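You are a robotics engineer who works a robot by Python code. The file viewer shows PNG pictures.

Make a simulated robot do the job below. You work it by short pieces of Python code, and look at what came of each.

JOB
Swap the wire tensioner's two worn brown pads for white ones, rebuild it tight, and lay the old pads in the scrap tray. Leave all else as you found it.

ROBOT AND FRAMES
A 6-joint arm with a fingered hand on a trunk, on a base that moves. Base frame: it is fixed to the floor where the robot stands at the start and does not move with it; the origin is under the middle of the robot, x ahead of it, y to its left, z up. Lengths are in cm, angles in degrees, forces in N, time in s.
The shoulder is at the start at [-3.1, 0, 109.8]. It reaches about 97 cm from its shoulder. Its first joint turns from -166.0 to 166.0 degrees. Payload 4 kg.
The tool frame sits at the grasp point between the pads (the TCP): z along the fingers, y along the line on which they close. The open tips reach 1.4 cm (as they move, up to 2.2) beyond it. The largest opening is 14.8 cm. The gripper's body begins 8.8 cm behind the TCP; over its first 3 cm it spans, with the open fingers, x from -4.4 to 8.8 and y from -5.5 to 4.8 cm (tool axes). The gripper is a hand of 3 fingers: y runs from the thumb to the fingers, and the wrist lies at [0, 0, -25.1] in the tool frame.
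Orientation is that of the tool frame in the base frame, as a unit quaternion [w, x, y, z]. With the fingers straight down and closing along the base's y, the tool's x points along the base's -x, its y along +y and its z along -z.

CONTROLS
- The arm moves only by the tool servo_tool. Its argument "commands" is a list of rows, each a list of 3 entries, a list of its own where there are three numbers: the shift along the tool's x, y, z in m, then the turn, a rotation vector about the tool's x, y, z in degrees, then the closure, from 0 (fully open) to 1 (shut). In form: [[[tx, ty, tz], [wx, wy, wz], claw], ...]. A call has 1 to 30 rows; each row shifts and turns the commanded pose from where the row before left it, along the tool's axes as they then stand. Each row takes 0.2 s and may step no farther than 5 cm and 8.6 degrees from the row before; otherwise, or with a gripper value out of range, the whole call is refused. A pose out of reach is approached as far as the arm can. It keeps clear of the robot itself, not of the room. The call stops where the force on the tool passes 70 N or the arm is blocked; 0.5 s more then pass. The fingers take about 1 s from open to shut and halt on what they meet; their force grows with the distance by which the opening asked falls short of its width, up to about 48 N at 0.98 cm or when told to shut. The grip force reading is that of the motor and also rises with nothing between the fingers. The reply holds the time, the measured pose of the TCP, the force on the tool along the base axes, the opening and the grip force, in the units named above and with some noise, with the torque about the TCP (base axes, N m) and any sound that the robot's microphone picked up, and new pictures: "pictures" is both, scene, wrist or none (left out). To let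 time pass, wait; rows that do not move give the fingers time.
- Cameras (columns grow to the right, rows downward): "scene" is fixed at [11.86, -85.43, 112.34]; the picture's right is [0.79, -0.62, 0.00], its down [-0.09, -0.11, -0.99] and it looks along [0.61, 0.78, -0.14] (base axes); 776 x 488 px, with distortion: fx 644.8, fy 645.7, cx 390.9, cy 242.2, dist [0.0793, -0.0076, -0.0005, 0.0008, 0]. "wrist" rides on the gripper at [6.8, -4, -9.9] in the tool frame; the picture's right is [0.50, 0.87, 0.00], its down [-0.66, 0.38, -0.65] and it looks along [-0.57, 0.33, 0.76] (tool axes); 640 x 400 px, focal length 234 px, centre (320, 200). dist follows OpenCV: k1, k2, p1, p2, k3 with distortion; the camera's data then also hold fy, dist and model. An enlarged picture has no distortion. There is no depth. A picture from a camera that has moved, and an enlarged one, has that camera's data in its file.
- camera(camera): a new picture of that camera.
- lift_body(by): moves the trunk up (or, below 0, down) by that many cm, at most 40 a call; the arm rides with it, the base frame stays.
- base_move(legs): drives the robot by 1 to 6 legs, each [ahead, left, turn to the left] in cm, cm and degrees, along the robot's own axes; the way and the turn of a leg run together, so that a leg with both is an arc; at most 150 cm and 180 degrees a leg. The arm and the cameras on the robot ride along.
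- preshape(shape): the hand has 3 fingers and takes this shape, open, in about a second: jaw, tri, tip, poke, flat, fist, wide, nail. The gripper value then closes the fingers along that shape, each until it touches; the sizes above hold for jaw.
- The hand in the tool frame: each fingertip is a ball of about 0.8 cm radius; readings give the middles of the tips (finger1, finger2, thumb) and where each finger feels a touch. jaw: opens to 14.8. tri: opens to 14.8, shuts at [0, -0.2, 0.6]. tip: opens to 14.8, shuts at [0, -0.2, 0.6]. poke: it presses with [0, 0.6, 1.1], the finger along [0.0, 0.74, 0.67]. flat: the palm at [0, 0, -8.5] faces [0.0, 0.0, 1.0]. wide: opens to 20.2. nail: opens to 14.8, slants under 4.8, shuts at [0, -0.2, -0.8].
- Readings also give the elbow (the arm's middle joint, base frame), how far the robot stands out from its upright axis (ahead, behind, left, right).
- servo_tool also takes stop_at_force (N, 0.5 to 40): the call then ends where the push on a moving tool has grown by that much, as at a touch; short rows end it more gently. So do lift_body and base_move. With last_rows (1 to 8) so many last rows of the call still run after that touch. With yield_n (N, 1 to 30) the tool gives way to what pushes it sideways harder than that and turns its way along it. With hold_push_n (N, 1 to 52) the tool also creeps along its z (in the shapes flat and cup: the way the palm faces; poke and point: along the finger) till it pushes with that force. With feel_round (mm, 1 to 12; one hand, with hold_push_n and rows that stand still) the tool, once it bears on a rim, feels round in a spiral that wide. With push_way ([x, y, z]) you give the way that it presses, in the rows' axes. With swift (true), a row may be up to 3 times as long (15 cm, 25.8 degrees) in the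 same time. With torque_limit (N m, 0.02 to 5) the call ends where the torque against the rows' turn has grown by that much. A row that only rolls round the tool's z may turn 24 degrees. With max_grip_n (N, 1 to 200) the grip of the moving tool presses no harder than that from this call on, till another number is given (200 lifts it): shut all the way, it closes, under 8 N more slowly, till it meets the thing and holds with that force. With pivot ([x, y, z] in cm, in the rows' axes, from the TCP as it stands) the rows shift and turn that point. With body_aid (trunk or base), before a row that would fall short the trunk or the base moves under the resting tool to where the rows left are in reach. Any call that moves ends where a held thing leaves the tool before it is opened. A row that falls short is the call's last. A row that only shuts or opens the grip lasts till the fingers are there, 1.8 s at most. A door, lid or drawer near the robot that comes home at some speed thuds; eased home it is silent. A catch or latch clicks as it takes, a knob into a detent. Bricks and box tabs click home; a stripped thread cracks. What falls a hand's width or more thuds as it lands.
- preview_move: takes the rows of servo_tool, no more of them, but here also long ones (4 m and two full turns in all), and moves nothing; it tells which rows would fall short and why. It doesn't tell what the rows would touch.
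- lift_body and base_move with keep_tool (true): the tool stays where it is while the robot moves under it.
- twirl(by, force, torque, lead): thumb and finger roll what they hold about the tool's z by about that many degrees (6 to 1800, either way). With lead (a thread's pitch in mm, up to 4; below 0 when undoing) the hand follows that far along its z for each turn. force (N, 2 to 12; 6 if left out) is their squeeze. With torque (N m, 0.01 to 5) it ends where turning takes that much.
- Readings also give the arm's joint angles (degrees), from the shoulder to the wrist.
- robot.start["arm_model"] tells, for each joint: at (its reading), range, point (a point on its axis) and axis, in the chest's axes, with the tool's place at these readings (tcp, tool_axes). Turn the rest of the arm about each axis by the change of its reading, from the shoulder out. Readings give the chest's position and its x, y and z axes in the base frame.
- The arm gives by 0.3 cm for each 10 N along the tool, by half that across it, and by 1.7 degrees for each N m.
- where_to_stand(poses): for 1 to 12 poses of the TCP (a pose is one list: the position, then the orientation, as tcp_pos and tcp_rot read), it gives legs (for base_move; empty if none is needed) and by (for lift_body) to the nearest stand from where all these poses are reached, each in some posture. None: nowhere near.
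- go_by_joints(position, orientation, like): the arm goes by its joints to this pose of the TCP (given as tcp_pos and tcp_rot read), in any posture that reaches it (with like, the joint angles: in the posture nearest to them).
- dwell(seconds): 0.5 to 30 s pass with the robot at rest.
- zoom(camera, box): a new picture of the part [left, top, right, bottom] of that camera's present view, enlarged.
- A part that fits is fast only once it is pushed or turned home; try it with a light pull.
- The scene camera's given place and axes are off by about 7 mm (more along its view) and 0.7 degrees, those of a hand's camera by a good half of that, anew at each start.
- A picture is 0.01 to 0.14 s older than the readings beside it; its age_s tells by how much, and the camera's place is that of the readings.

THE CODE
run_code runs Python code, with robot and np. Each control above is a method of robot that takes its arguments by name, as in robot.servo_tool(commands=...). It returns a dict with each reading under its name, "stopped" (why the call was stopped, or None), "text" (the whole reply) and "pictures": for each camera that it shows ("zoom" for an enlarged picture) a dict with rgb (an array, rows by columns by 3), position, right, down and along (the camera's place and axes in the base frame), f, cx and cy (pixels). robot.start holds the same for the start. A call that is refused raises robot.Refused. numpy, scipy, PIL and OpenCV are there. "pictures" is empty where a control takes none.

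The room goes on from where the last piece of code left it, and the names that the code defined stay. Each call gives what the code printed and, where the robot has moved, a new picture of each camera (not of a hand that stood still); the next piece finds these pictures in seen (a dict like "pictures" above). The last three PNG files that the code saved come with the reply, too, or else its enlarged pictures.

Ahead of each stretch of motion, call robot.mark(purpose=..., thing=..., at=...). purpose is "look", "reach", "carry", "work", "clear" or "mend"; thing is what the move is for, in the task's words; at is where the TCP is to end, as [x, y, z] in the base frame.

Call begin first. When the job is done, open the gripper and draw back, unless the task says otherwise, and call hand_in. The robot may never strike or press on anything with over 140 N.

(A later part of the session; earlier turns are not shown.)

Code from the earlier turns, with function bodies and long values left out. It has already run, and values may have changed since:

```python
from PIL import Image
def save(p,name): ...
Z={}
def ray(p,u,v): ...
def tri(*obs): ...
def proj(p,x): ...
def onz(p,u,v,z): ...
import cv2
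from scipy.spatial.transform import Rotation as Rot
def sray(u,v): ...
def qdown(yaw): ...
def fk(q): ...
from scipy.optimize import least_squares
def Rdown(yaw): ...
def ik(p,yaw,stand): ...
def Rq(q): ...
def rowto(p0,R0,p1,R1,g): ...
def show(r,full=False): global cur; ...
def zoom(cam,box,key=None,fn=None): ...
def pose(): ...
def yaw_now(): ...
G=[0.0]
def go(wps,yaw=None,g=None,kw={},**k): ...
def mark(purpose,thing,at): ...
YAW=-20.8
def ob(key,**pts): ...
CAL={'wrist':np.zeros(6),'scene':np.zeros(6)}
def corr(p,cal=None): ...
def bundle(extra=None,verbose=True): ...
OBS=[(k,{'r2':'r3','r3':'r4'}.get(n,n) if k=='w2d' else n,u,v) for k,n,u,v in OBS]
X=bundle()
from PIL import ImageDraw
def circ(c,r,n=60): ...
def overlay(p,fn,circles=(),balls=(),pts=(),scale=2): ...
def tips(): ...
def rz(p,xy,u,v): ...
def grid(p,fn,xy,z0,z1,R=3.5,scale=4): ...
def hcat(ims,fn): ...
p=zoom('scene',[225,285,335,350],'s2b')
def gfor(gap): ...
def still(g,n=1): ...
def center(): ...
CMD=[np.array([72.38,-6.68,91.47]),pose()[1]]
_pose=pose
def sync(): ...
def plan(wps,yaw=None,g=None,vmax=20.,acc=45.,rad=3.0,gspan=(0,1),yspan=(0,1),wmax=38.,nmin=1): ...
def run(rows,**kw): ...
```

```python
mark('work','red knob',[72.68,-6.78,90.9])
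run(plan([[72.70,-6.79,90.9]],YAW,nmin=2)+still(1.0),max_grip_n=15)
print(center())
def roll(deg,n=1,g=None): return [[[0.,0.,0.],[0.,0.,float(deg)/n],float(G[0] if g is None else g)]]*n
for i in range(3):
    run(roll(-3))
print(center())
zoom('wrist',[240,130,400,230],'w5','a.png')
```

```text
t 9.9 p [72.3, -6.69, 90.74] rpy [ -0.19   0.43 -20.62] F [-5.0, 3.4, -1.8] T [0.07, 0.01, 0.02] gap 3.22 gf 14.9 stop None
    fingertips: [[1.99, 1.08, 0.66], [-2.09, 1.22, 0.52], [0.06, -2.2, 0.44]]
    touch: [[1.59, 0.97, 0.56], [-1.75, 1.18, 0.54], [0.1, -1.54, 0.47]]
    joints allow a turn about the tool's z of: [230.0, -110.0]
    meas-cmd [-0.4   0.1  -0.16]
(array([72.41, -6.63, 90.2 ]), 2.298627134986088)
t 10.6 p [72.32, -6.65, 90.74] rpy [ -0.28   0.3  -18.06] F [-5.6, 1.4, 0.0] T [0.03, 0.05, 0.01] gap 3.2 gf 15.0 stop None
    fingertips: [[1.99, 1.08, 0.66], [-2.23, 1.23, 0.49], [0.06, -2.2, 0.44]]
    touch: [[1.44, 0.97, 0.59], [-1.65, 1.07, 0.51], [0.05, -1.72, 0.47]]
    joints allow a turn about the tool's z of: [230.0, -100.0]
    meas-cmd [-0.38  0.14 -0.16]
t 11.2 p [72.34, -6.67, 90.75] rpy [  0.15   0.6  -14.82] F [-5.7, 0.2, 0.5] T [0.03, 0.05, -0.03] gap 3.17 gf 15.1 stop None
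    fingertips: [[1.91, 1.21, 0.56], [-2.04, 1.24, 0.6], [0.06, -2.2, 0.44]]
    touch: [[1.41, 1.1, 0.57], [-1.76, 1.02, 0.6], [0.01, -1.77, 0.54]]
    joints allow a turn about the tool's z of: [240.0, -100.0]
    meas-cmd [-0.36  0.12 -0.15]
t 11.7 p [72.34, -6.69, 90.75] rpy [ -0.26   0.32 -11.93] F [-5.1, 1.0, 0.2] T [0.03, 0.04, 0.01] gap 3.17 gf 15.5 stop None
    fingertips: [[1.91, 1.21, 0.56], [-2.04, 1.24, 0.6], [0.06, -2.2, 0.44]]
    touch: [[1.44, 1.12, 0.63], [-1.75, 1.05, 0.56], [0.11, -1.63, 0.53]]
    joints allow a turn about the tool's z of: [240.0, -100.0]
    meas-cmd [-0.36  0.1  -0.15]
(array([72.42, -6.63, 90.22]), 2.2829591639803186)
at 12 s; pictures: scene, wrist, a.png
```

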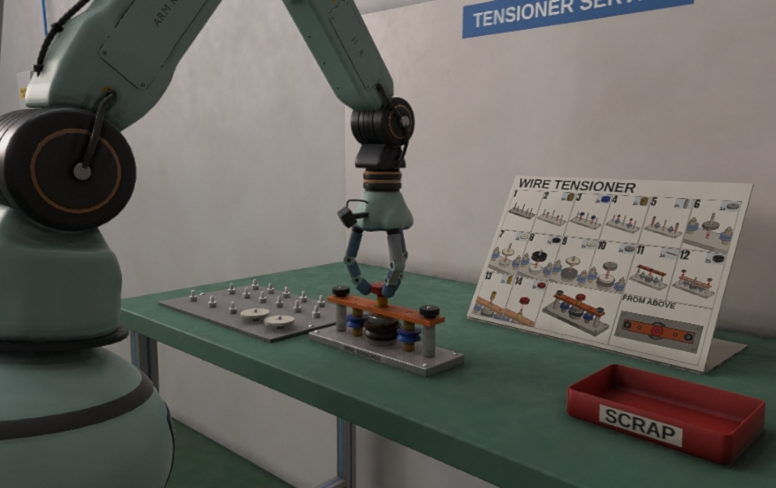

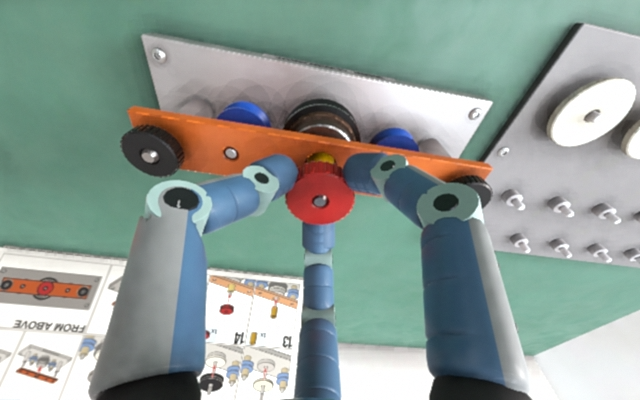

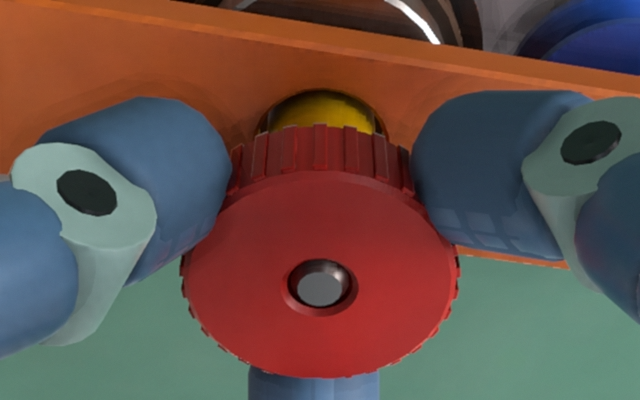

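```python
def unwrap(p,xy,r,z0,z1,a0,a1,k=8):
    c=corr(p);A=np.radians(np.arange(a0,a1,1/k));zs=np.linspace(z1,z0,120);AA,ZZ=np.meshgrid(A,zs)
    Pw=np.stack([xy[0]+r*np.cos(AA),xy[1]+r*np.sin(AA),ZZ],-1)-c['position']
    dz=Pw@c['along'];U=c['cx']+c['f']*(Pw@c['right'])/dz;V=c['cy']+c['f']*(Pw@c['down'])/dz
    im=cv2.remap(np.asarray(p['rgb']).astype(np.uint8),U.astype(np.float32),V.astype(np.float32),cv2.INTER_CUBIC)
    return (255*(im/255.)**.6).astype(np.uint8)
ims=[]
for k,uv in (('w3',(309,268)),('w4',(312,294)),('w5',(320,289))):
    c=onz(corr(Z[k]),*uv,X['red'][2]);print(c)
    ims.append(unwrap(Z[k],c,1.88,89.6,91.2,140,240))
Image.fromarray(np.vstack(ims)).save('a.png')
zoom('scene',[320,245,449,326],'s5')
hcat([grid(Z[k],None,X['red'],88,93,R=2.5) for k in ('s0c','s4','s5')],'b.png')
```

```text
[72.4  -6.91 91.04]
[72.46 -6.9  91.04]
[72.53 -7.   91.04]
at 12 s; pictures: a.png, b.png
```

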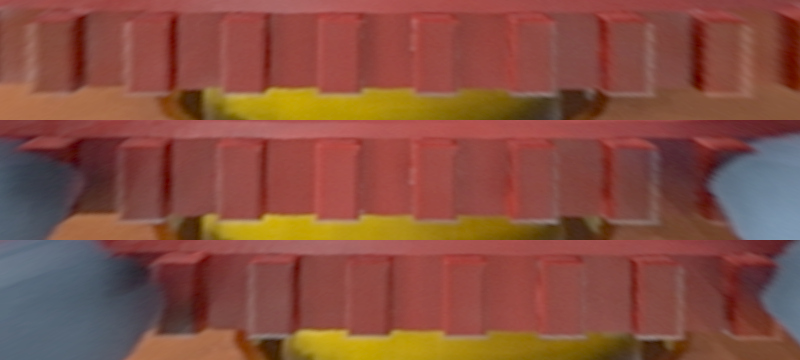

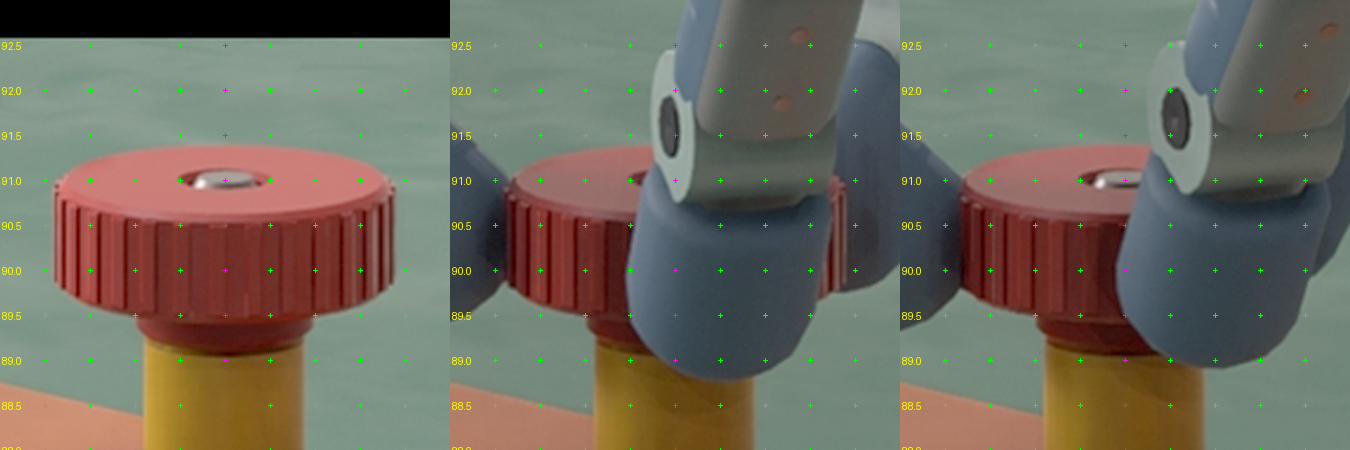

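```python
mark('work','red knob',[72.37,-6.67,91.1])
run(plan([[72.37,-6.67,90.88]],None,nmin=1),max_grip_n=8)
print(center())
r=show(robot.twirl(by=-360,force=6,lead=-2)); sync()
print(center())
zoom('scene',[320,245,449,326],'s6');zoom('wrist',[240,130,400,230],'w6','a.png')
hcat([grid(Z[k],None,X['red'],88,93,R=2.5) for k in ('s0c','s5','s6')],'b.png')
```

```text
t 12.4 p [72.26, -6.67, 90.77] rpy [ -0.01   0.11 -11.93] F [1.7, -1.9, 0.0] T [-0.02, -0.01, -0.04] gap 3.17 gf 8.9 stop None
    fingertips: [[1.91, 1.21, 0.56], [-2.33, 1.3, 0.62], [0.06, -2.2, 0.44]]
    touch: [[1.44, 1.02, 0.56], [-1.8, 1.09, 0.56], [0.15, -1.69, 0.47]]
    joints allow a turn about the tool's z of: [240.0, -100.0]
    meas-cmd [-0.11  0.   -0.11]
(array([72.52, -6.56, 90.23]), 2.3838845155229214)
t 43.5 p [72.62, -6.59, 90.91] rpy [ -0.13   0.1  -11.71] F [-0.2, 0.0, 0.9] T [-0.02, 0.0, -0.01] gap 4.11 gf 0.0 stop None
    mean force: [0.01, -0.02, -0.07]
    fingertips: [[2.47, 1.48, 0.63], [-2.49, 1.52, 0.54], [-0.01, -2.89, 0.71]]
    fingers rolled: -360.0
    strokes: 3
(array([72.64, -6.59, 90.28]), 2.895705608537787)
at 43 s; pictures: scene, wrist, a.png, b.png
```

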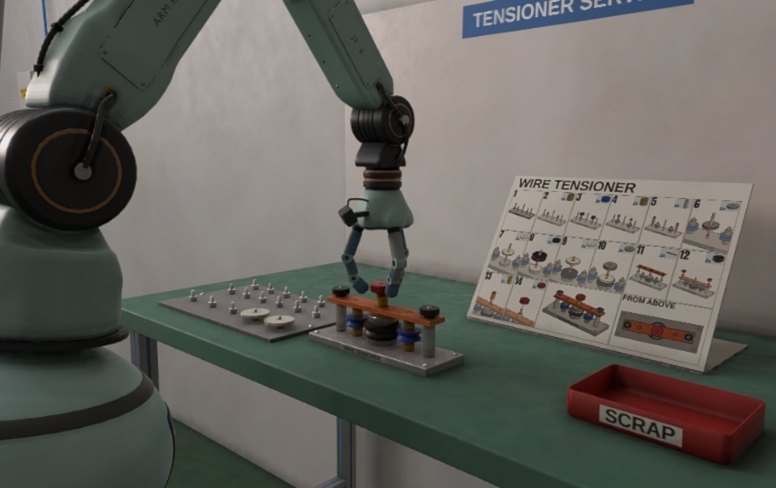

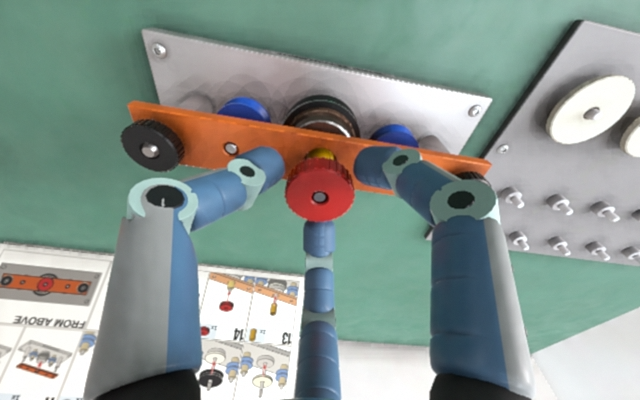

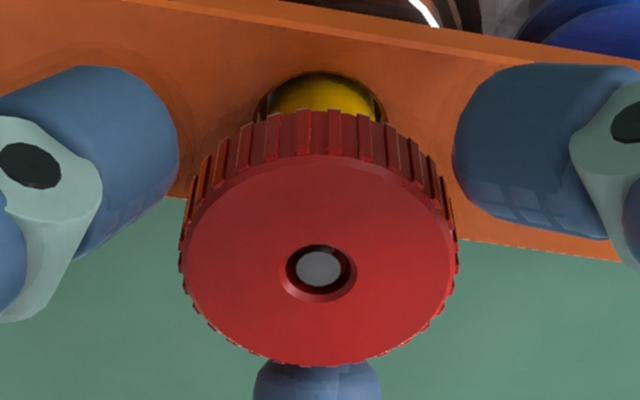

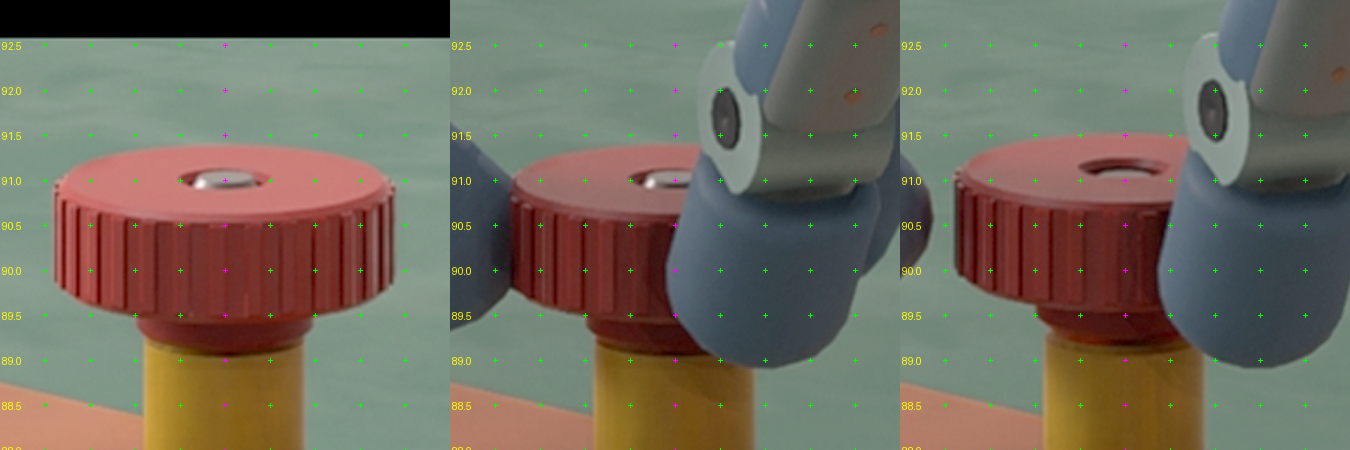

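```python
print(cur['text'])
print(onz(corr(Z['w6']),319,268,X['red'][2]))
zoom('scene',[660,195,745,250],'card6','a.png')
```

```text
time: 43.5
tcp_pos: [72.62, -6.59, 90.91]
tcp_rot: [-0.001, 0.102, 0.995, -0.001]
contact_force: [-0.2, 0.0, 0.9]
mean force: [0.01, -0.02, -0.07]
torque: [-0.02, 0.0, -0.01]
finger_gap: 4.11
grasp_force: 0.0
shape: tip
fingertips: [[2.47, 1.48, 0.63], [-2.49, 1.52, 0.54], [-0.01, -2.89, 0.71]]
joint angles: [-6.5, 20.3, 0.0, 112.3, -1.8, 38.6, -70.1]
elbow: [48.47, -10.14, 140.73]
trunk travel left (down, up): [-25.0, 6.7]
robot x, y, heading: [29.92, -11.72, 0.4]
stands out: [49.5, 29.3, 34.7, 26.0]
chest position: [23.92, -11.85, 110.29]
chest axes: [[0.988, 0.0059, -0.1542], [-0.006, 1.0, 0.0], [0.1542, 0.0009, 0.988]]
fingers rolled: -360.0
strokes: 3
[72.59 -7.05 91.04]
at 43 s; pictures: a.png
```

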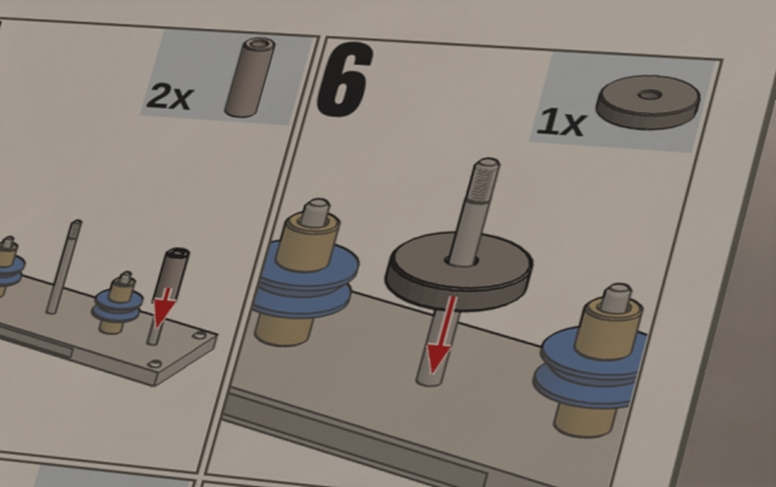

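```python
def spin_rows(deg,dz,g,dxy=(0,0)):
    """roll about the tool's z by deg, rising by dz (cm) in the slow first and last rows"""
    a=abs(deg);s=np.sign(deg)
    if a<=17: steps=[a/2,a/2]
    elif a<=49:
        m=int(np.ceil((a-16)/16.5));steps=[8]+[(a-16)/m]*m+[8]
    else:
        m=int(np.ceil((a-48)/23.9));steps=[8,16]+[(a-48)/m]*m+[16,8]
    rows=[[[0.,0.,0.],[0.,0.,float(s*x)],float(g)] for x in steps]
    d=CMD[1].inv().apply([dxy[0],dxy[1],0])/100
    rows[0][0]=[float(d[0]),float(d[1]),float(-dz/200)];rows[-1][0]=[0.,0.,float(-dz/200)]
    return rows
def q6(): return cur['joint angles'][6]
def meanF(): return np.array(cur.get('mean force',cur['contact_force']))
PITCH=0.125
G[0]=gfor(4.15)
C0=np.array([72.42,-6.64])
mark('work','red knob',[72.42,-6.64,91.2])
run(plan([[*C0,91.0]],None,nmin=1)+still(1.0),max_grip_n=9)
print(center(),q6())
run(spin_rows(-90,0.03+0.08,1.0)+still(1.0,2))
turned=364+90
print(center(),q6())
```

```text
t 44.5 p [72.45, -6.51, 91.01] rpy [ -0.13   0.1  -11.71] F [0.1, 0.4, 0.4] T [0.02, -0.03, -0.04] gap 3.1 gf 6.5 stop None
    fingertips: [[1.93, 1.11, 0.52], [-2.34, 1.27, 0.54], [0.02, -2.25, 0.55]]
    touch: [[1.28, 0.91, 0.59], [-1.76, 1.15, 0.58], [-0.03, -1.69, 0.57]]
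    joints allow a turn about the tool's z of: [240.0, -100.0]
    meas-cmd [0.03 0.13 0.01]
(array([72.71, -6.44, 90.47]), 2.388231957205102) -70.0
t 46.2 p [72.37, -6.87, 91.17] rpy [-0.25  0.06 78.72] F [4.1, -3.5, -0.4] T [0.01, -0.05, -0.03] gap 3.05 gf 9.3 stop None
    mean force: [3.77, -2.12, -1.36]
    fingertips: [[1.89, 0.99, 0.54], [-2.2, 1.19, 0.62], [0.02, -2.4, 0.59]]
    touch: [[1.4, 0.85, 0.62], [-1.68, 1.02, 0.57], [0.02, -1.8, 0.64]]
    joints allow a turn about the tool's z of: [330.0, -10.0]
    meas-cmd [-0.05 -0.23  0.06]
(array([72.47, -6.68, 90.59]), 2.3497481031835896) -160.6
at 46 s; pictures: scene, wrist
```

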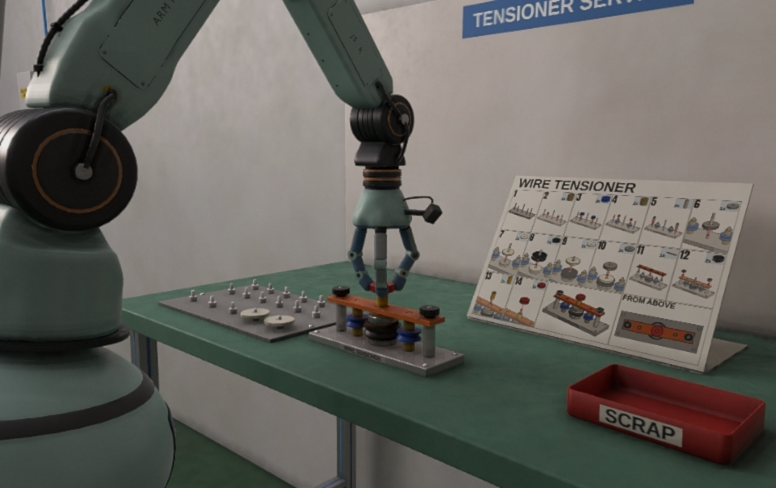

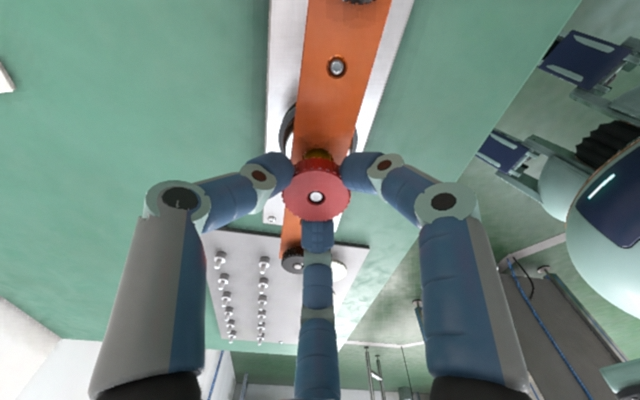

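```python
GO=gfor(4.8)
run(still(GO))
zoom('wrist',[240,130,400,230],'w7','a.png')
zoom('wrist',[200,0,440,150],'w7b','b.png')
zoom('wrist',[200,205,392,325],'w7c','c.png')
```

```text
t 47.8 p [72.32, -6.82, 91.19] rpy [-0.25  0.06 78.72] F [0.3, 0.0, 0.3] T [-0.01, -0.02, -0.02] gap 4.83 gf 0.1 stop None
    mean force: [0.49, -0.99, -0.16]
    fingertips: [[2.78, 1.62, 0.68], [-2.76, 1.62, 0.51], [-0.02, -3.29, 0.55]]
    joints allow a turn about the tool's z of: [330.0, -10.0]
    meas-cmd [-0.1  -0.18  0.08]
at 48 s; pictures: scene, wrist, a.png, b.png, c.png
```

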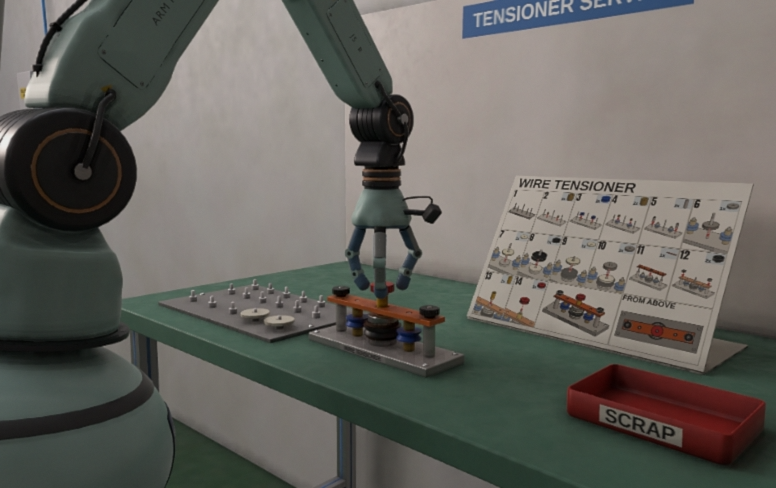

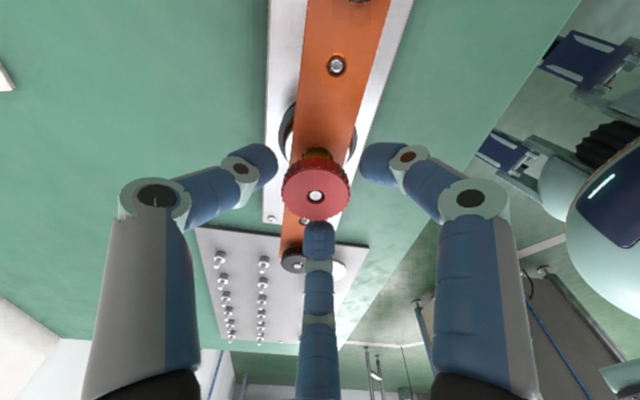

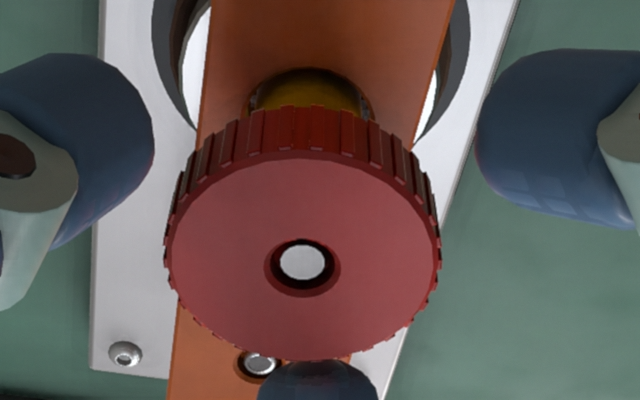

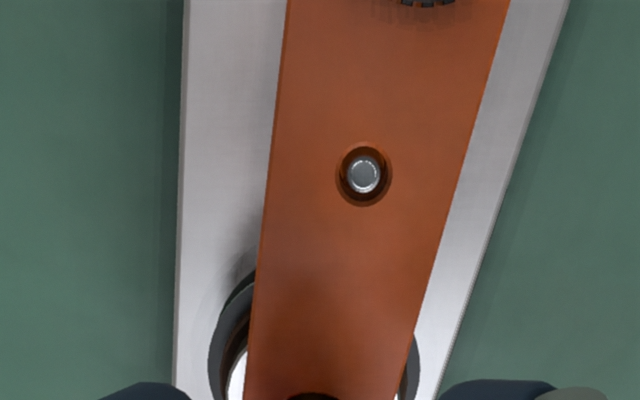

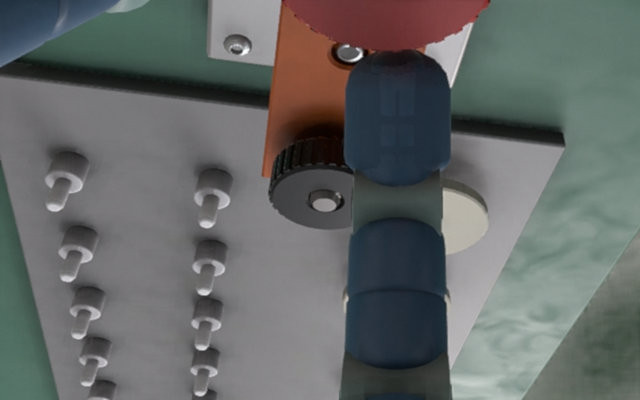

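```python
ob('w3',red=(309,268));ob('w6',red=(319,268))
ob('w7',red=(302,262),pinL=(260,363));ob('w7b',pinR=(364,174))
ob('w7c',nutL=(324,204),r1=(54,207),r2=(67,277),r3=(79,335),r4=(87,382),q1=(206,224),q2=(204,291),q3=(202,347),q4=(200,393))
def bundle(extra=None,verbose=True,only=None):
    names=sorted({n for k,n,u,v in OBS if sum(1 for o in OBS if o[1]==n)>=2})
    X0=np.array([tri(*[(corr(Z[k]),u,v) for k,m,u,v in OBS if m==n])[0] for n in names])
    keys=sorted({o[0] for o in OBS if Z[o[0]]['cam']=='wrist'})
    grp={k:tuple(float(a) for a in Z[k]['tcp']) for k in keys}; gs=sorted(set(grp.values()))
    def unpack(x):
        cal={'wrist':x[:6],'scene':x[6:12]};X=dict(zip(names,x[12:12+3*len(names)].reshape(-1,3)));D=dict(zip(gs,x[12+3*len(names):].reshape(-1,6)));return cal,X,D
    def f(x):
        cal,X,D=unpack(x);res=[]
        cams={}
        for k in {o[0] for o in OBS}:
            c=corr(Z[k],cal)
            if k in grp:
                d=D[grp[k]];Rr=Rot.from_rotvec(np.radians(d[3:])).as_matrix()
                t=Z[k]['tcp'];c['position']=t+Rr@(c['position']-t)+d[:3]
                for a in('right','down','along'): c[a]=Rr@c[a]
            cams[k]=c
        for k,n,u,v in OBS:
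            if n in X: res+=list((proj(cams[k],X[n])-[u,v])/1.2)
        res+=list(x[:3]/.3)+list(x[3:6]/.3)+list(x[6:9]/.7)+list(x[9:12]/.5)
        for g,d in D.items(): res+=list(d[:3]/(0.15 if g[0]<40 else .06))+list(d[3:]/.15)
        for grpn in (['scrFR','scrBR','scrFL'],['nutR','nutL'],['pinR','pinL'],[n for n in names if n[0] in 'pqr' and n[1:].isdigit() or n[:3]=='pad']):
            zz=np.array([X[n][2] for n in grpn if n in X]);res+=list((zz-zz.mean())/.03)
        if extra: res+=extra(cal,X)
        return np.array(res)
    s=least_squares(f,np.r_[CAL['wrist'],CAL['scene'],X0.ravel(),np.zeros(6*len(gs))],loss='soft_l1',f_scale=2)
    cal,X,D=unpack(s.x);CAL.update(cal)
    cov=np.linalg.pinv(s.jac.T@s.jac);sd=np.sqrt(np.diag(cov))
    if verbose:
        print('cost',s.cost,len(s.fun));print(cal,sd[:12])
        for g in gs: print(g,D[g])
        for i,n in enumerate(names):
            if only is None or n in only: print(n,X[n],sd[12+3*i:15+3*i])
    return X
X=bundle()
```

```text
cost 17.526287617620994 248
{'wrist': array([ 0.09, -0.18, -0.05,  0.15, -0.28, -0.14]), 'scene': array([-0.24, -0.43, -0.16, -0.52,  0.44, -0.17])} [0.06 0.19 0.22 0.12 0.12 0.15 0.29 0.34 0.34 0.12 0.16 0.13]
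(30.05, -17.12, 108.81) [ 0.02  0.08 -0.04 -0.   -0.01  0.01]
(60.25, -28.74, 108.77) [ 0.03 -0.04 -0.03 -0.14 -0.04 -0.11]
(71.74, -6.87, 96.06) [-0.03 -0.    0.08  0.05  0.05  0.02]
(72.32, -6.82, 91.19) [ 0.   -0.01 -0.05  0.02  0.02  0.06]
(72.35, -6.71, 91.49) [ 0.04 -0.04  0.03 -0.   -0.   -0.  ]
(72.62, -6.59, 90.91) [-0.05  0.1  -0.02 -0.   -0.   -0.  ]
bscr [69.54 10.01 81.35] [0.08 0.1  0.31]
nutL [71.11  2.92 89.23] [0.07 0.08 0.3 ]
nutR [ 73.89 -16.22  89.21] [0.07 0.07 0.3 ]
p3 [62.54 26.67 83.36] [0.14 0.2  0.31]
p4 [61.51 33.76 83.36] [0.16 0.23 0.31]
p5 [60.51 40.8  83.35] [0.18 0.27 0.31]
pad1 [64.61 12.41 83.36] [0.09 0.11 0.31]
pad2 [63.55 19.53 83.36] [0.13 0.17 0.31]
pinL [71.66 -1.06 87.65] [0.06 0.07 0.3 ]
pinR [ 73.29 -12.26  87.65] [0.06 0.06 0.3 ]
q1 [73.4  14.54 83.36] [0.09 0.11 0.31]
q2 [72.57 20.03 83.35] [0.11 0.13 0.31]
q3 [71.77 25.54 83.36] [0.12 0.16 0.31]
q4 [70.98 31.04 83.36] [0.14 0.19 0.31]
q5 [70.17 36.58 83.36] [0.18 0.24 0.31]
q6 [69.42 42.13 83.36] [0.19 0.27 0.31]
r1 [79.28 15.36 83.36] [0.11 0.13 0.31]
r2 [78.48 20.88 83.35] [0.12 0.15 0.31]
r3 [77.63 26.33 83.36] [0.13 0.16 0.31]
r4 [76.84 31.82 83.36] [0.15 0.19 0.31]
r5 [76.1  37.39 83.36] [0.19 0.24 0.31]
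r6 [75.29 42.99 83.35] [0.21 0.28 0.31]
red [72.49 -6.67 91.16] [0.05 0.05 0.3 ]
scrBR [ 77.55 -18.02  81.92] [0.1  0.08 0.3 ]
scrFL [67.41  4.69 81.92] [0.07 0.08 0.3 ]
scrFR [ 70.88 -19.    81.92] [0.07 0.07 0.3 ]
at 48 s; pictures: none, as the robot has not moved
```

```python
CP=np.array([72.50,-6.66])
def undo_cycle(xy,ztcp,go_,pull=0.12,span=320,grip=9):
    """return stroke (open), grip, undoing stroke with a light pull at its end"""
    back=160-q6() if span>=320 else (-160+span)-q6()
    rows=spin_rows(back,ztcp-CMD[0][2],go_,np.array(xy)-CMD[0][:2])
    if G[0]>0.99: rows=still(go_)+rows
    run(rows+still(1.0),max_grip_n=grip)
    a=q6()+160
    rise=a/360*PITCH
    run(spin_rows(-a,rise+pull,1.0)+still(1.0,2))
    return a,rise
zk=90.87+turned/360*PITCH
mark('work','red knob',[*CP,zk+.2])
a,rise=undo_cycle(CP+[0.02,0.04],zk,GO); turned+=a; zk+=rise
print(turned,zk)
zoom('scene',[320,245,449,326],'s8')
hcat([grid(Z[k],None,X['red'],88,93,R=2.5) for k in ('s0c','s6','s8')],'b.png')
```

```text
t 52.7 p [72.42, -6.62, 91.11] rpy [ -0.02   0.26 117.64] F [0.9, -1.6, 0.0] T [-0.04, 0.01, -0.02] gap 3.11 gf 6.0 stop None
    fingertips: [[2.09, 1.06, 0.6], [-2.03, 1.14, 0.61], [-0.02, -2.51, 0.56]]
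    touch: [[1.56, 0.92, 0.57], [-1.57, 0.75, 0.54], [0.0, -2.01, 0.63]]
    joints allow a turn about the tool's z of: [10.0, -330.0]
    meas-cmd [-0.1   0.    0.08]
t 56.4 p [72.4, -6.52, 91.17] rpy [-0.07 -0.09 78.39] F [0.9, 3.3, -1.8] T [0.01, 0.01, -0.06] gap 3.16 gf 9.0 stop None
    mean force: [-0.16, 2.86, -1.83]
    fingertips: [[1.92, 1.08, 0.63], [-1.93, 1.14, 0.6], [-0.02, -2.51, 0.56]]
    touch: [[1.35, 0.95, 0.55], [-1.58, 0.93, 0.61], [-0.12, -1.97, 0.62]]
    joints allow a turn about the tool's z of: [330.0, -10.0]
    meas-cmd [-0.12  0.1  -0.09]
774.6 91.13895833333333
at 56 s; pictures: scene, wrist, b.png
```

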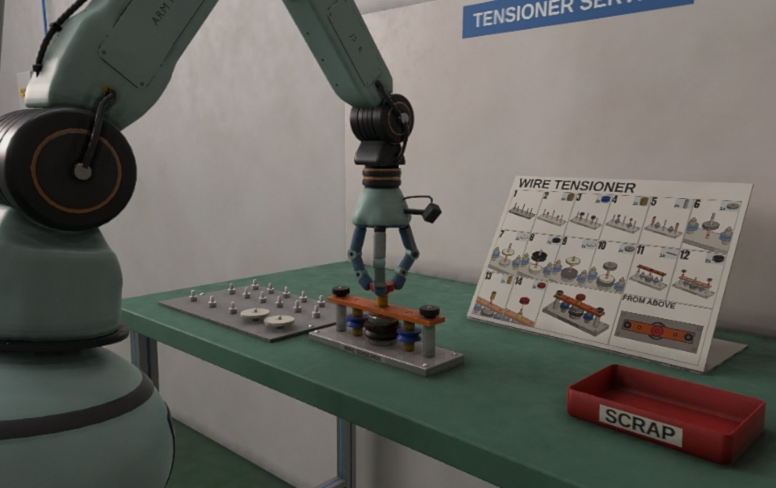

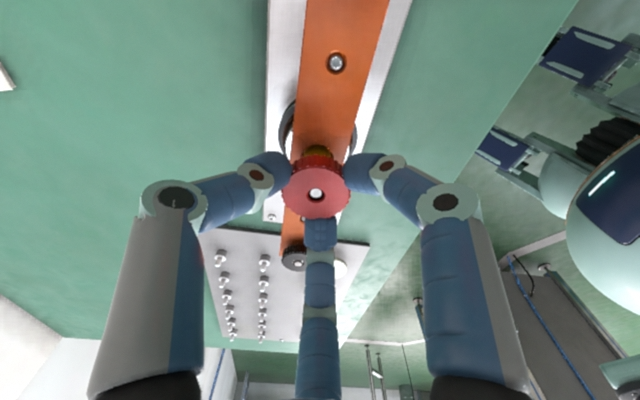

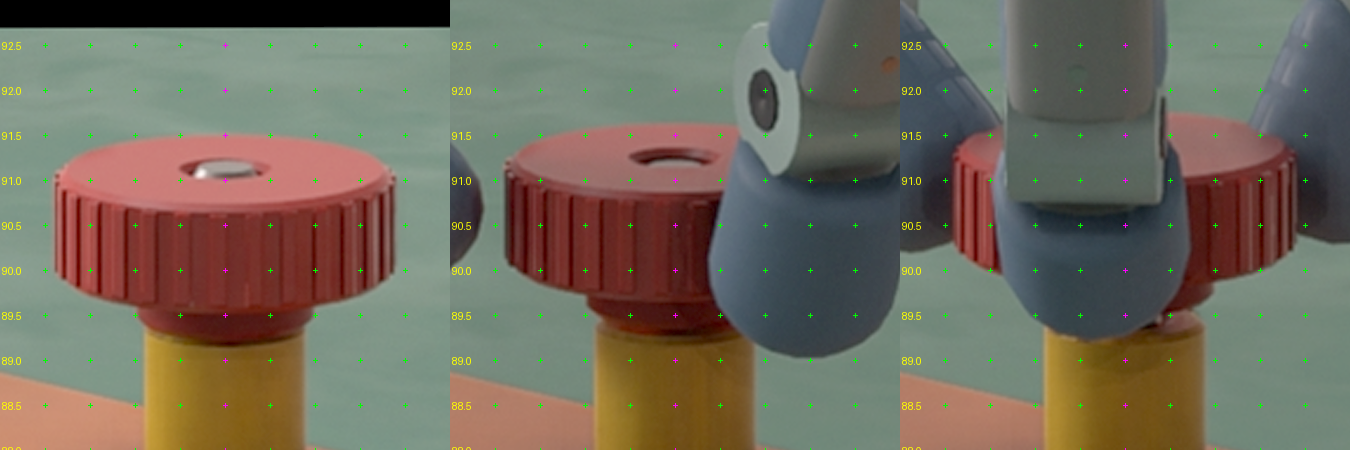

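```python
for i in range(4):
    mark('work','red knob',[*CP,zk+.3])
    a,rise=undo_cycle(CP+[0.07,0.0],zk,GO,pull=0.17); turned+=a; zk+=rise
    print('==',turned,zk,meanF())
    if meanF()[2]>-1.0: break
zoom('scene',[320,245,449,326],'s9')
hcat([grid(Z[k],None,X['red'],88,93,R=2.5) for k in ('s0c','s8','s9')],'b.png')
```

```text
t 62.1 p [72.39, -6.69, 91.12] rpy [ -0.2   -0.12 117.58] F [1.7, 0.2, -0.3] T [-0.02, 0.01, 0.02] gap 3.18 gf 6.3 stop None
    fingertips: [[1.92, 1.08, 0.63], [-1.95, 1.18, 0.58], [-0.02, -2.51, 0.56]]
    touch: [[1.35, 0.79, 0.53], [-1.59, 0.84, 0.63], [-0.12, -2.01, 0.55]]
    joints allow a turn about the tool's z of: [10.0, -330.0]
    meas-cmd [-0.18 -0.03 -0.02]
t 65.9 p [72.45, -6.73, 91.26] rpy [-0.23 -0.11 77.66] F [-2.1, 1.3, -2.2] T [0.01, 0.0, -0.03] gap 3.06 gf 8.4 stop None
    mean force: [-2.01, 1.04, -2.22]
    fingertips: [[1.83, 1.19, 0.6], [-2.09, 1.24, 0.55], [-0.03, -2.4, 0.58]]
    touch: [[1.25, 0.9, 0.65], [-1.72, 0.82, 0.52], [0.0, -1.84, 0.63]]
    joints allow a turn about the tool's z of: [330.0, -10.0]
    meas-cmd [-0.12 -0.07 -0.16]
== 1094.6 91.25006944444445 [-2.01  1.04 -2.22]
t 71.8 p [72.62, -6.72, 91.29] rpy [  0.     0.   117.58] F [-0.3, -0.8, -0.4] T [0.02, 0.01, -0.03] gap 3.17 gf 8.3 stop None
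    fingertips: [[1.85, 1.12, 0.47], [-2.09, 1.24, 0.55], [-0.03, -2.4, 0.58]]
    touch: [[1.44, 0.77, 0.5], [-1.57, 0.96, 0.55], [-0.1, -1.92, 0.59]]
    joints allow a turn about the tool's z of: [10.0, -330.0]
    meas-cmd [ 0.05 -0.06  0.04]
t 75.5 p [72.43, -6.73, 91.45] rpy [-0.07 -0.09 77.91] F [-0.6, -0.4, -4.5] T [0.01, 0.03, -0.04] gap 3.07 gf 9.2 stop None
    mean force: [0.65, -1.24, -4.45]
    fingertips: [[1.85, 1.15, 0.54], [-2.1, 1.06, 0.65], [-0.03, -2.4, 0.58]]
    touch: [[1.49, 0.76, 0.58], [-1.58, 0.86, 0.58], [-0.08, -1.93, 0.58]]
    joints allow a turn about the tool's z of: [330.0, -10.0]
    meas-cmd [-0.14 -0.07 -0.08]
== 1414.8 91.36125 [ 0.65 -1.24 -4.45]
t 81.6 p [72.43, -6.69, 91.46] rpy [  0.06  -0.1  117.58] F [-0.8, 0.2, 0.5] T [-0.03, -0.03, 0.04] gap 3.47 gf 6.3 stop None
    fingertips: [[2.08, 1.04, 0.61], [-1.93, 1.1, 0.62], [0.11, -2.62, 0.45]]
    touch: [[1.56, 0.78, 0.71], [-1.51, 0.75, 0.63], [0.07, -2.05, 0.46]]
    joints allow a turn about the tool's z of: [10.0, -330.0]
    meas-cmd [-0.14 -0.03  0.1 ]
t 85.4 p [72.41, -6.57, 91.62] rpy [-0.02  0.16 78.14] F [1.5, 3.1, -0.3] T [0.05, -0.03, 0.02] gap 3.32 gf 8.6 stop None
    mean force: [1.15, 2.25, -0.28]
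    fingertips: [[2.01, 1.22, 0.52], [-1.91, 1.22, 0.55], [-0.03, -2.52, 0.62]]
    touch: [[1.48, 0.84, 0.45], [-1.46, 0.89, 0.58], [0.12, -1.98, 0.5]]
    joints allow a turn about the tool's z of: [330.0, -10.0]
    meas-cmd [-0.16  0.09 -0.02]
== 1735.1 91.47246527777777 [ 1.15  2.25 -0.28]
at 85 s; pictures: scene, wrist, b.png
```

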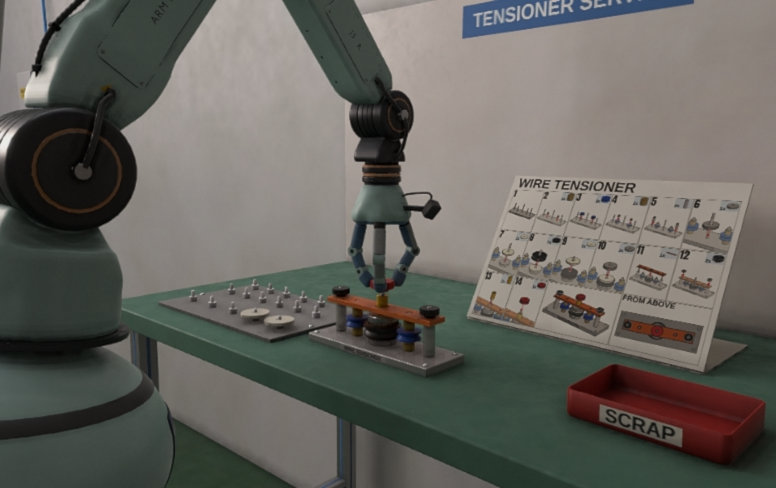

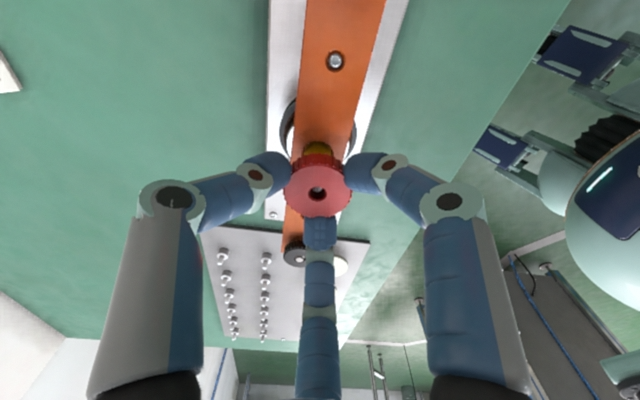

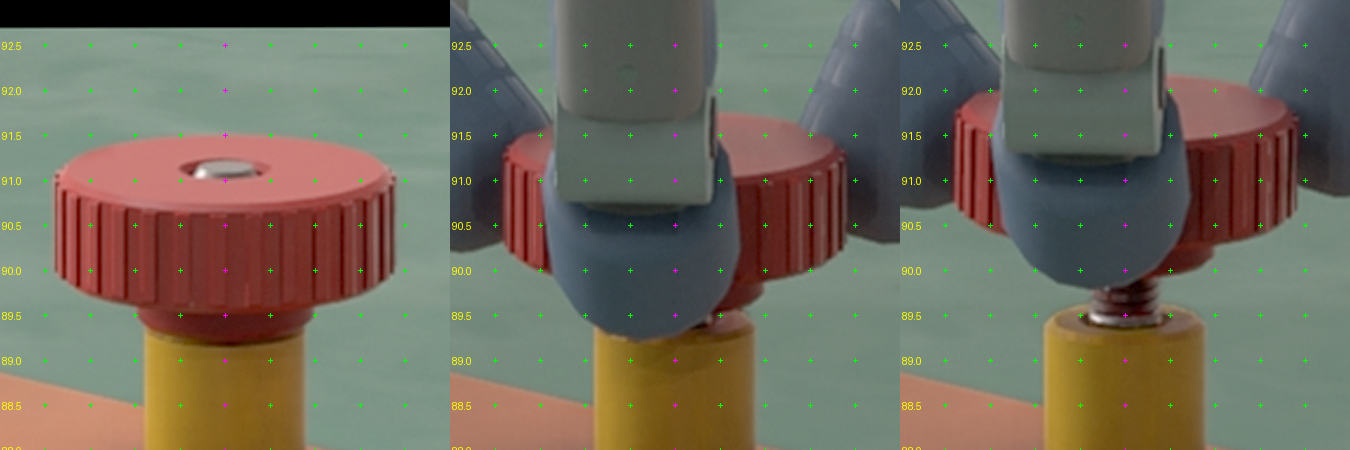

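```python
mark('carry','red knob',[72.6,-6.56,94])
go([[72.6,-6.56,91.9],[72.6,-6.56,93.8]],None,None,kw=dict(stop_at_force=5),vmax=4,rad=.2)
zoom('scene',[320,235,449,316],'s10')
hcat([grid(Z[k],None,X['red'],88,95,R=2.5) for k in ('s9','s10')],'b.png')
zoom('wrist',[240,130,400,230],'w10','a.png')
```

```text
t 86.7 p [72.42, -6.43, 93.9] rpy [-0.02  0.16 77.82] F [-0.7, -0.1, -1.2] T [-0.02, -0.02, -0.03] gap 3.53 gf 5.9 stop None
    fingertips: [[2.05, 1.22, 0.6], [-1.84, 1.31, 0.48], [0.0, -2.5, 0.51]]
    touch: [[1.65, 0.83, 0.65], [-1.34, 1.01, 0.48], [0.1, -1.9, 0.53]]
    joints allow a turn about the tool's z of: [330.0, -10.0]
    meas-cmd [-0.18  0.13  0.1 ]
at 87 s; pictures: scene, wrist, b.png, a.png
```

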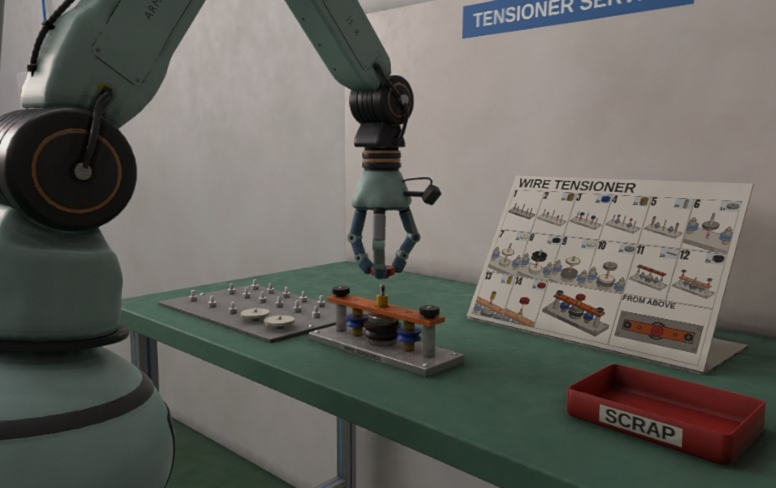

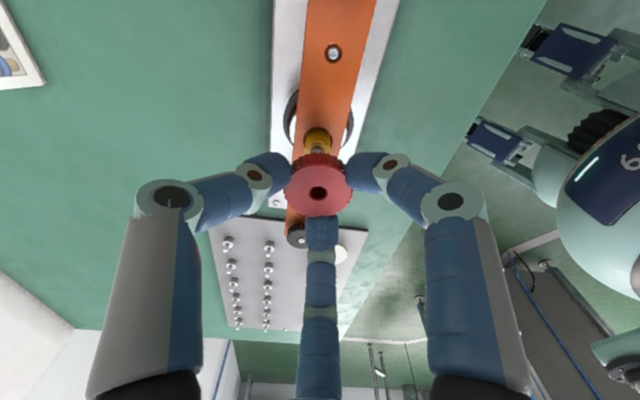

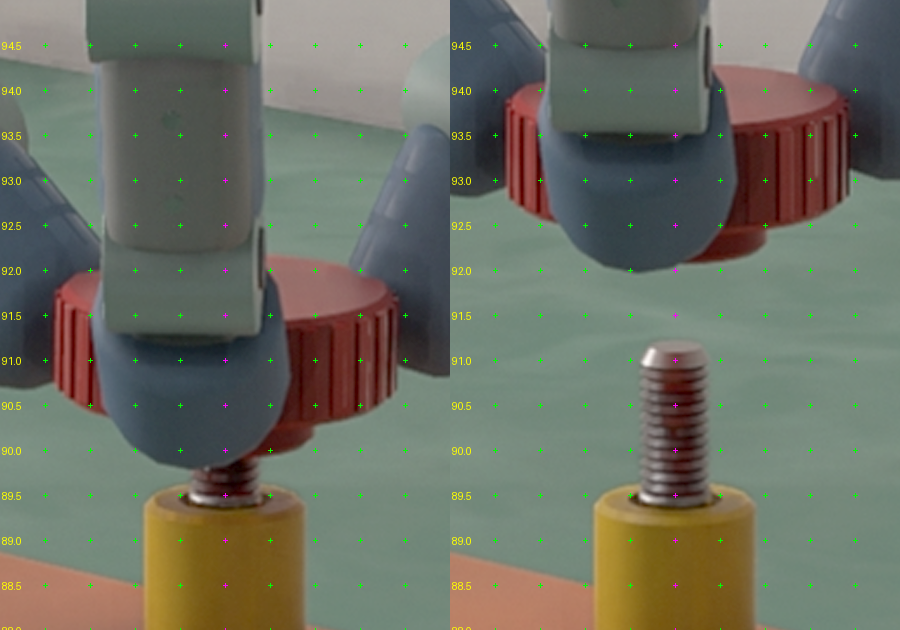

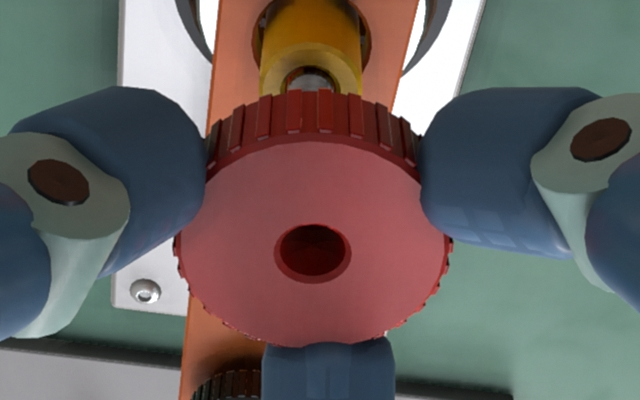

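```python
def run(rows,**kw):
    r=robot.servo_tool(commands=rows,**kw); G[0]=rows[-1][2]; show(r)
    if r['stopped'] or 'hold_push_n' in kw or 'yield_n' in kw: sync()
    else:
        for t,w,g in rows:
            CMD[0]=CMD[0]+CMD[1].apply(np.array(t)*100);CMD[1]=CMD[1]*Rot.from_rotvec(np.radians(w))
        print('    meas-cmd',pose()[0]-CMD[0])
    return r
CMD[0]=CMD[0]+np.array([-0.13,0.0,0.04])   # steady offset seen in the readings
def intool(p,u,v,z):
    """tool-frame place of a point seen in a hand picture at height z"""
    x=onz(corr(p),u,v,z);return Rq(p['q']).inv().apply(x-p['tcp'])
held=intool(Z['w10'],312,253,93.9);print('held',held)
def over(xy,held,yaw): return np.array(xy[:2])-Rdown(yaw).apply(held)[:2]
t=over(X['q1'],held,YAW);print(t)
mark('carry','red knob',[*t,83.8])
go([[72.8,2,94.5],[*t,93],[*t,87.6]],YAW,rad=[4,4],yspan=(0,.9))
zoom('wrist',[240,110,400,210+20],'w11','a.png')
zoom('scene',[260,250,389,331],'s11')
hcat([grid(Z['s11'],None,X['q1'],80.5,89,R=3)],'b.png')
```

```text
held [ 0.26 -0.14  0.  ]
[73.69 14.58]
t 91.1 p [73.7, 14.63, 87.58] rpy [  0.29  -0.3  -20.4 ] F [1.4, 0.1, -0.3] T [0.03, 0.0, 0.01] gap 3.38 gf 5.9 stop None
    fingertips: [[1.94, 1.29, 0.47], [-1.9, 1.28, 0.66], [0.0, -2.5, 0.51]]
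    touch: [[1.54, 0.92, 0.58], [-1.32, 0.89, 0.69], [0.11, -1.91, 0.75]]
    joints allow a turn about the tool's z of: [200.0, -130.0]
    meas-cmd [ 0.01  0.05 -0.02]
at 91 s; pictures: scene, wrist, a.png, b.png
```

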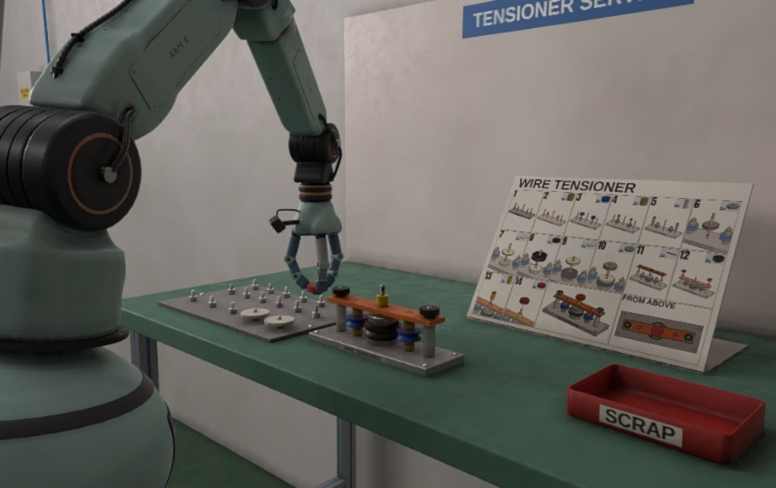

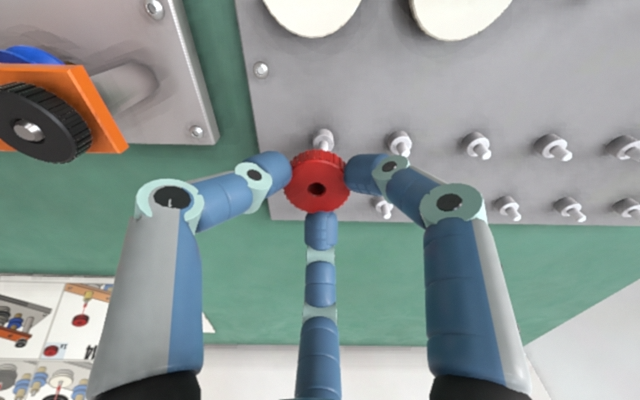

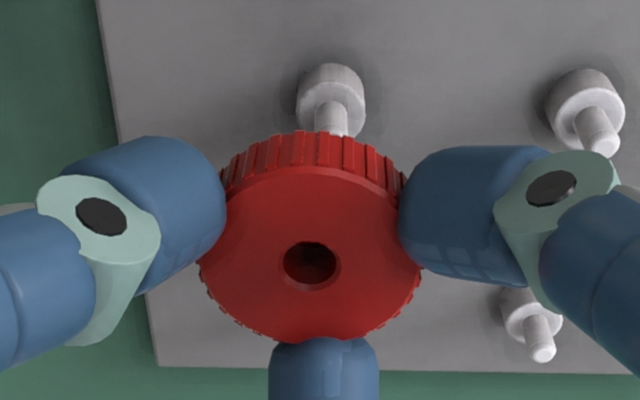

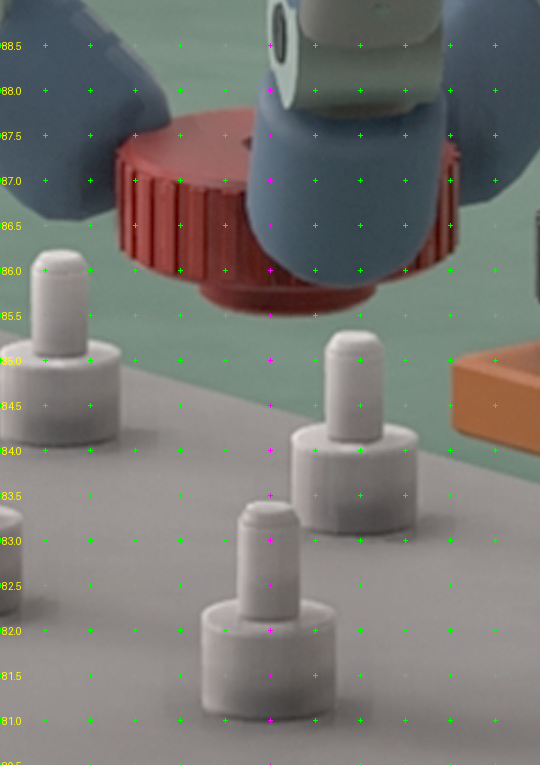

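```python
c=corr(Z['w11'])
k=onz(c,310,264,87.38);print('knob',k)
print('collar',onz(c,331,102,82.2),'q2 top',onz(c,605,146,83.36),'r2',onz(c,543,353,83.36))
def sdir(xy):
    o=corr(Z['s11'])['position'];n=np.array(xy[:2])-o[:2];n/=np.linalg.norm(n);return np.array([n[1],-n[0]])
print('scene-right offset by wrist',(k[:2]-X['q1'][:2])@sdir(X['q1']),sdir(X['q1']))
overlay(Z['w11'],'a.png',circles=[(k,1.88),(k-[0,0,1.15],1.88),((*X['q1'][:2],82.2),.75),((*X['q2'][:2],82.2),.75)],pts=[X['q2'],X['r2']])
```

```text
knob [73.48 14.39 87.38]
collar [73.18 14.72 82.2 ] q2 top [72.63 20.26 83.36] r2 [78.49 21.09 83.36]
scene-right offset by wrist 0.14576542512303545 [ 0.85 -0.53]
at 91 s; pictures: a.png
```

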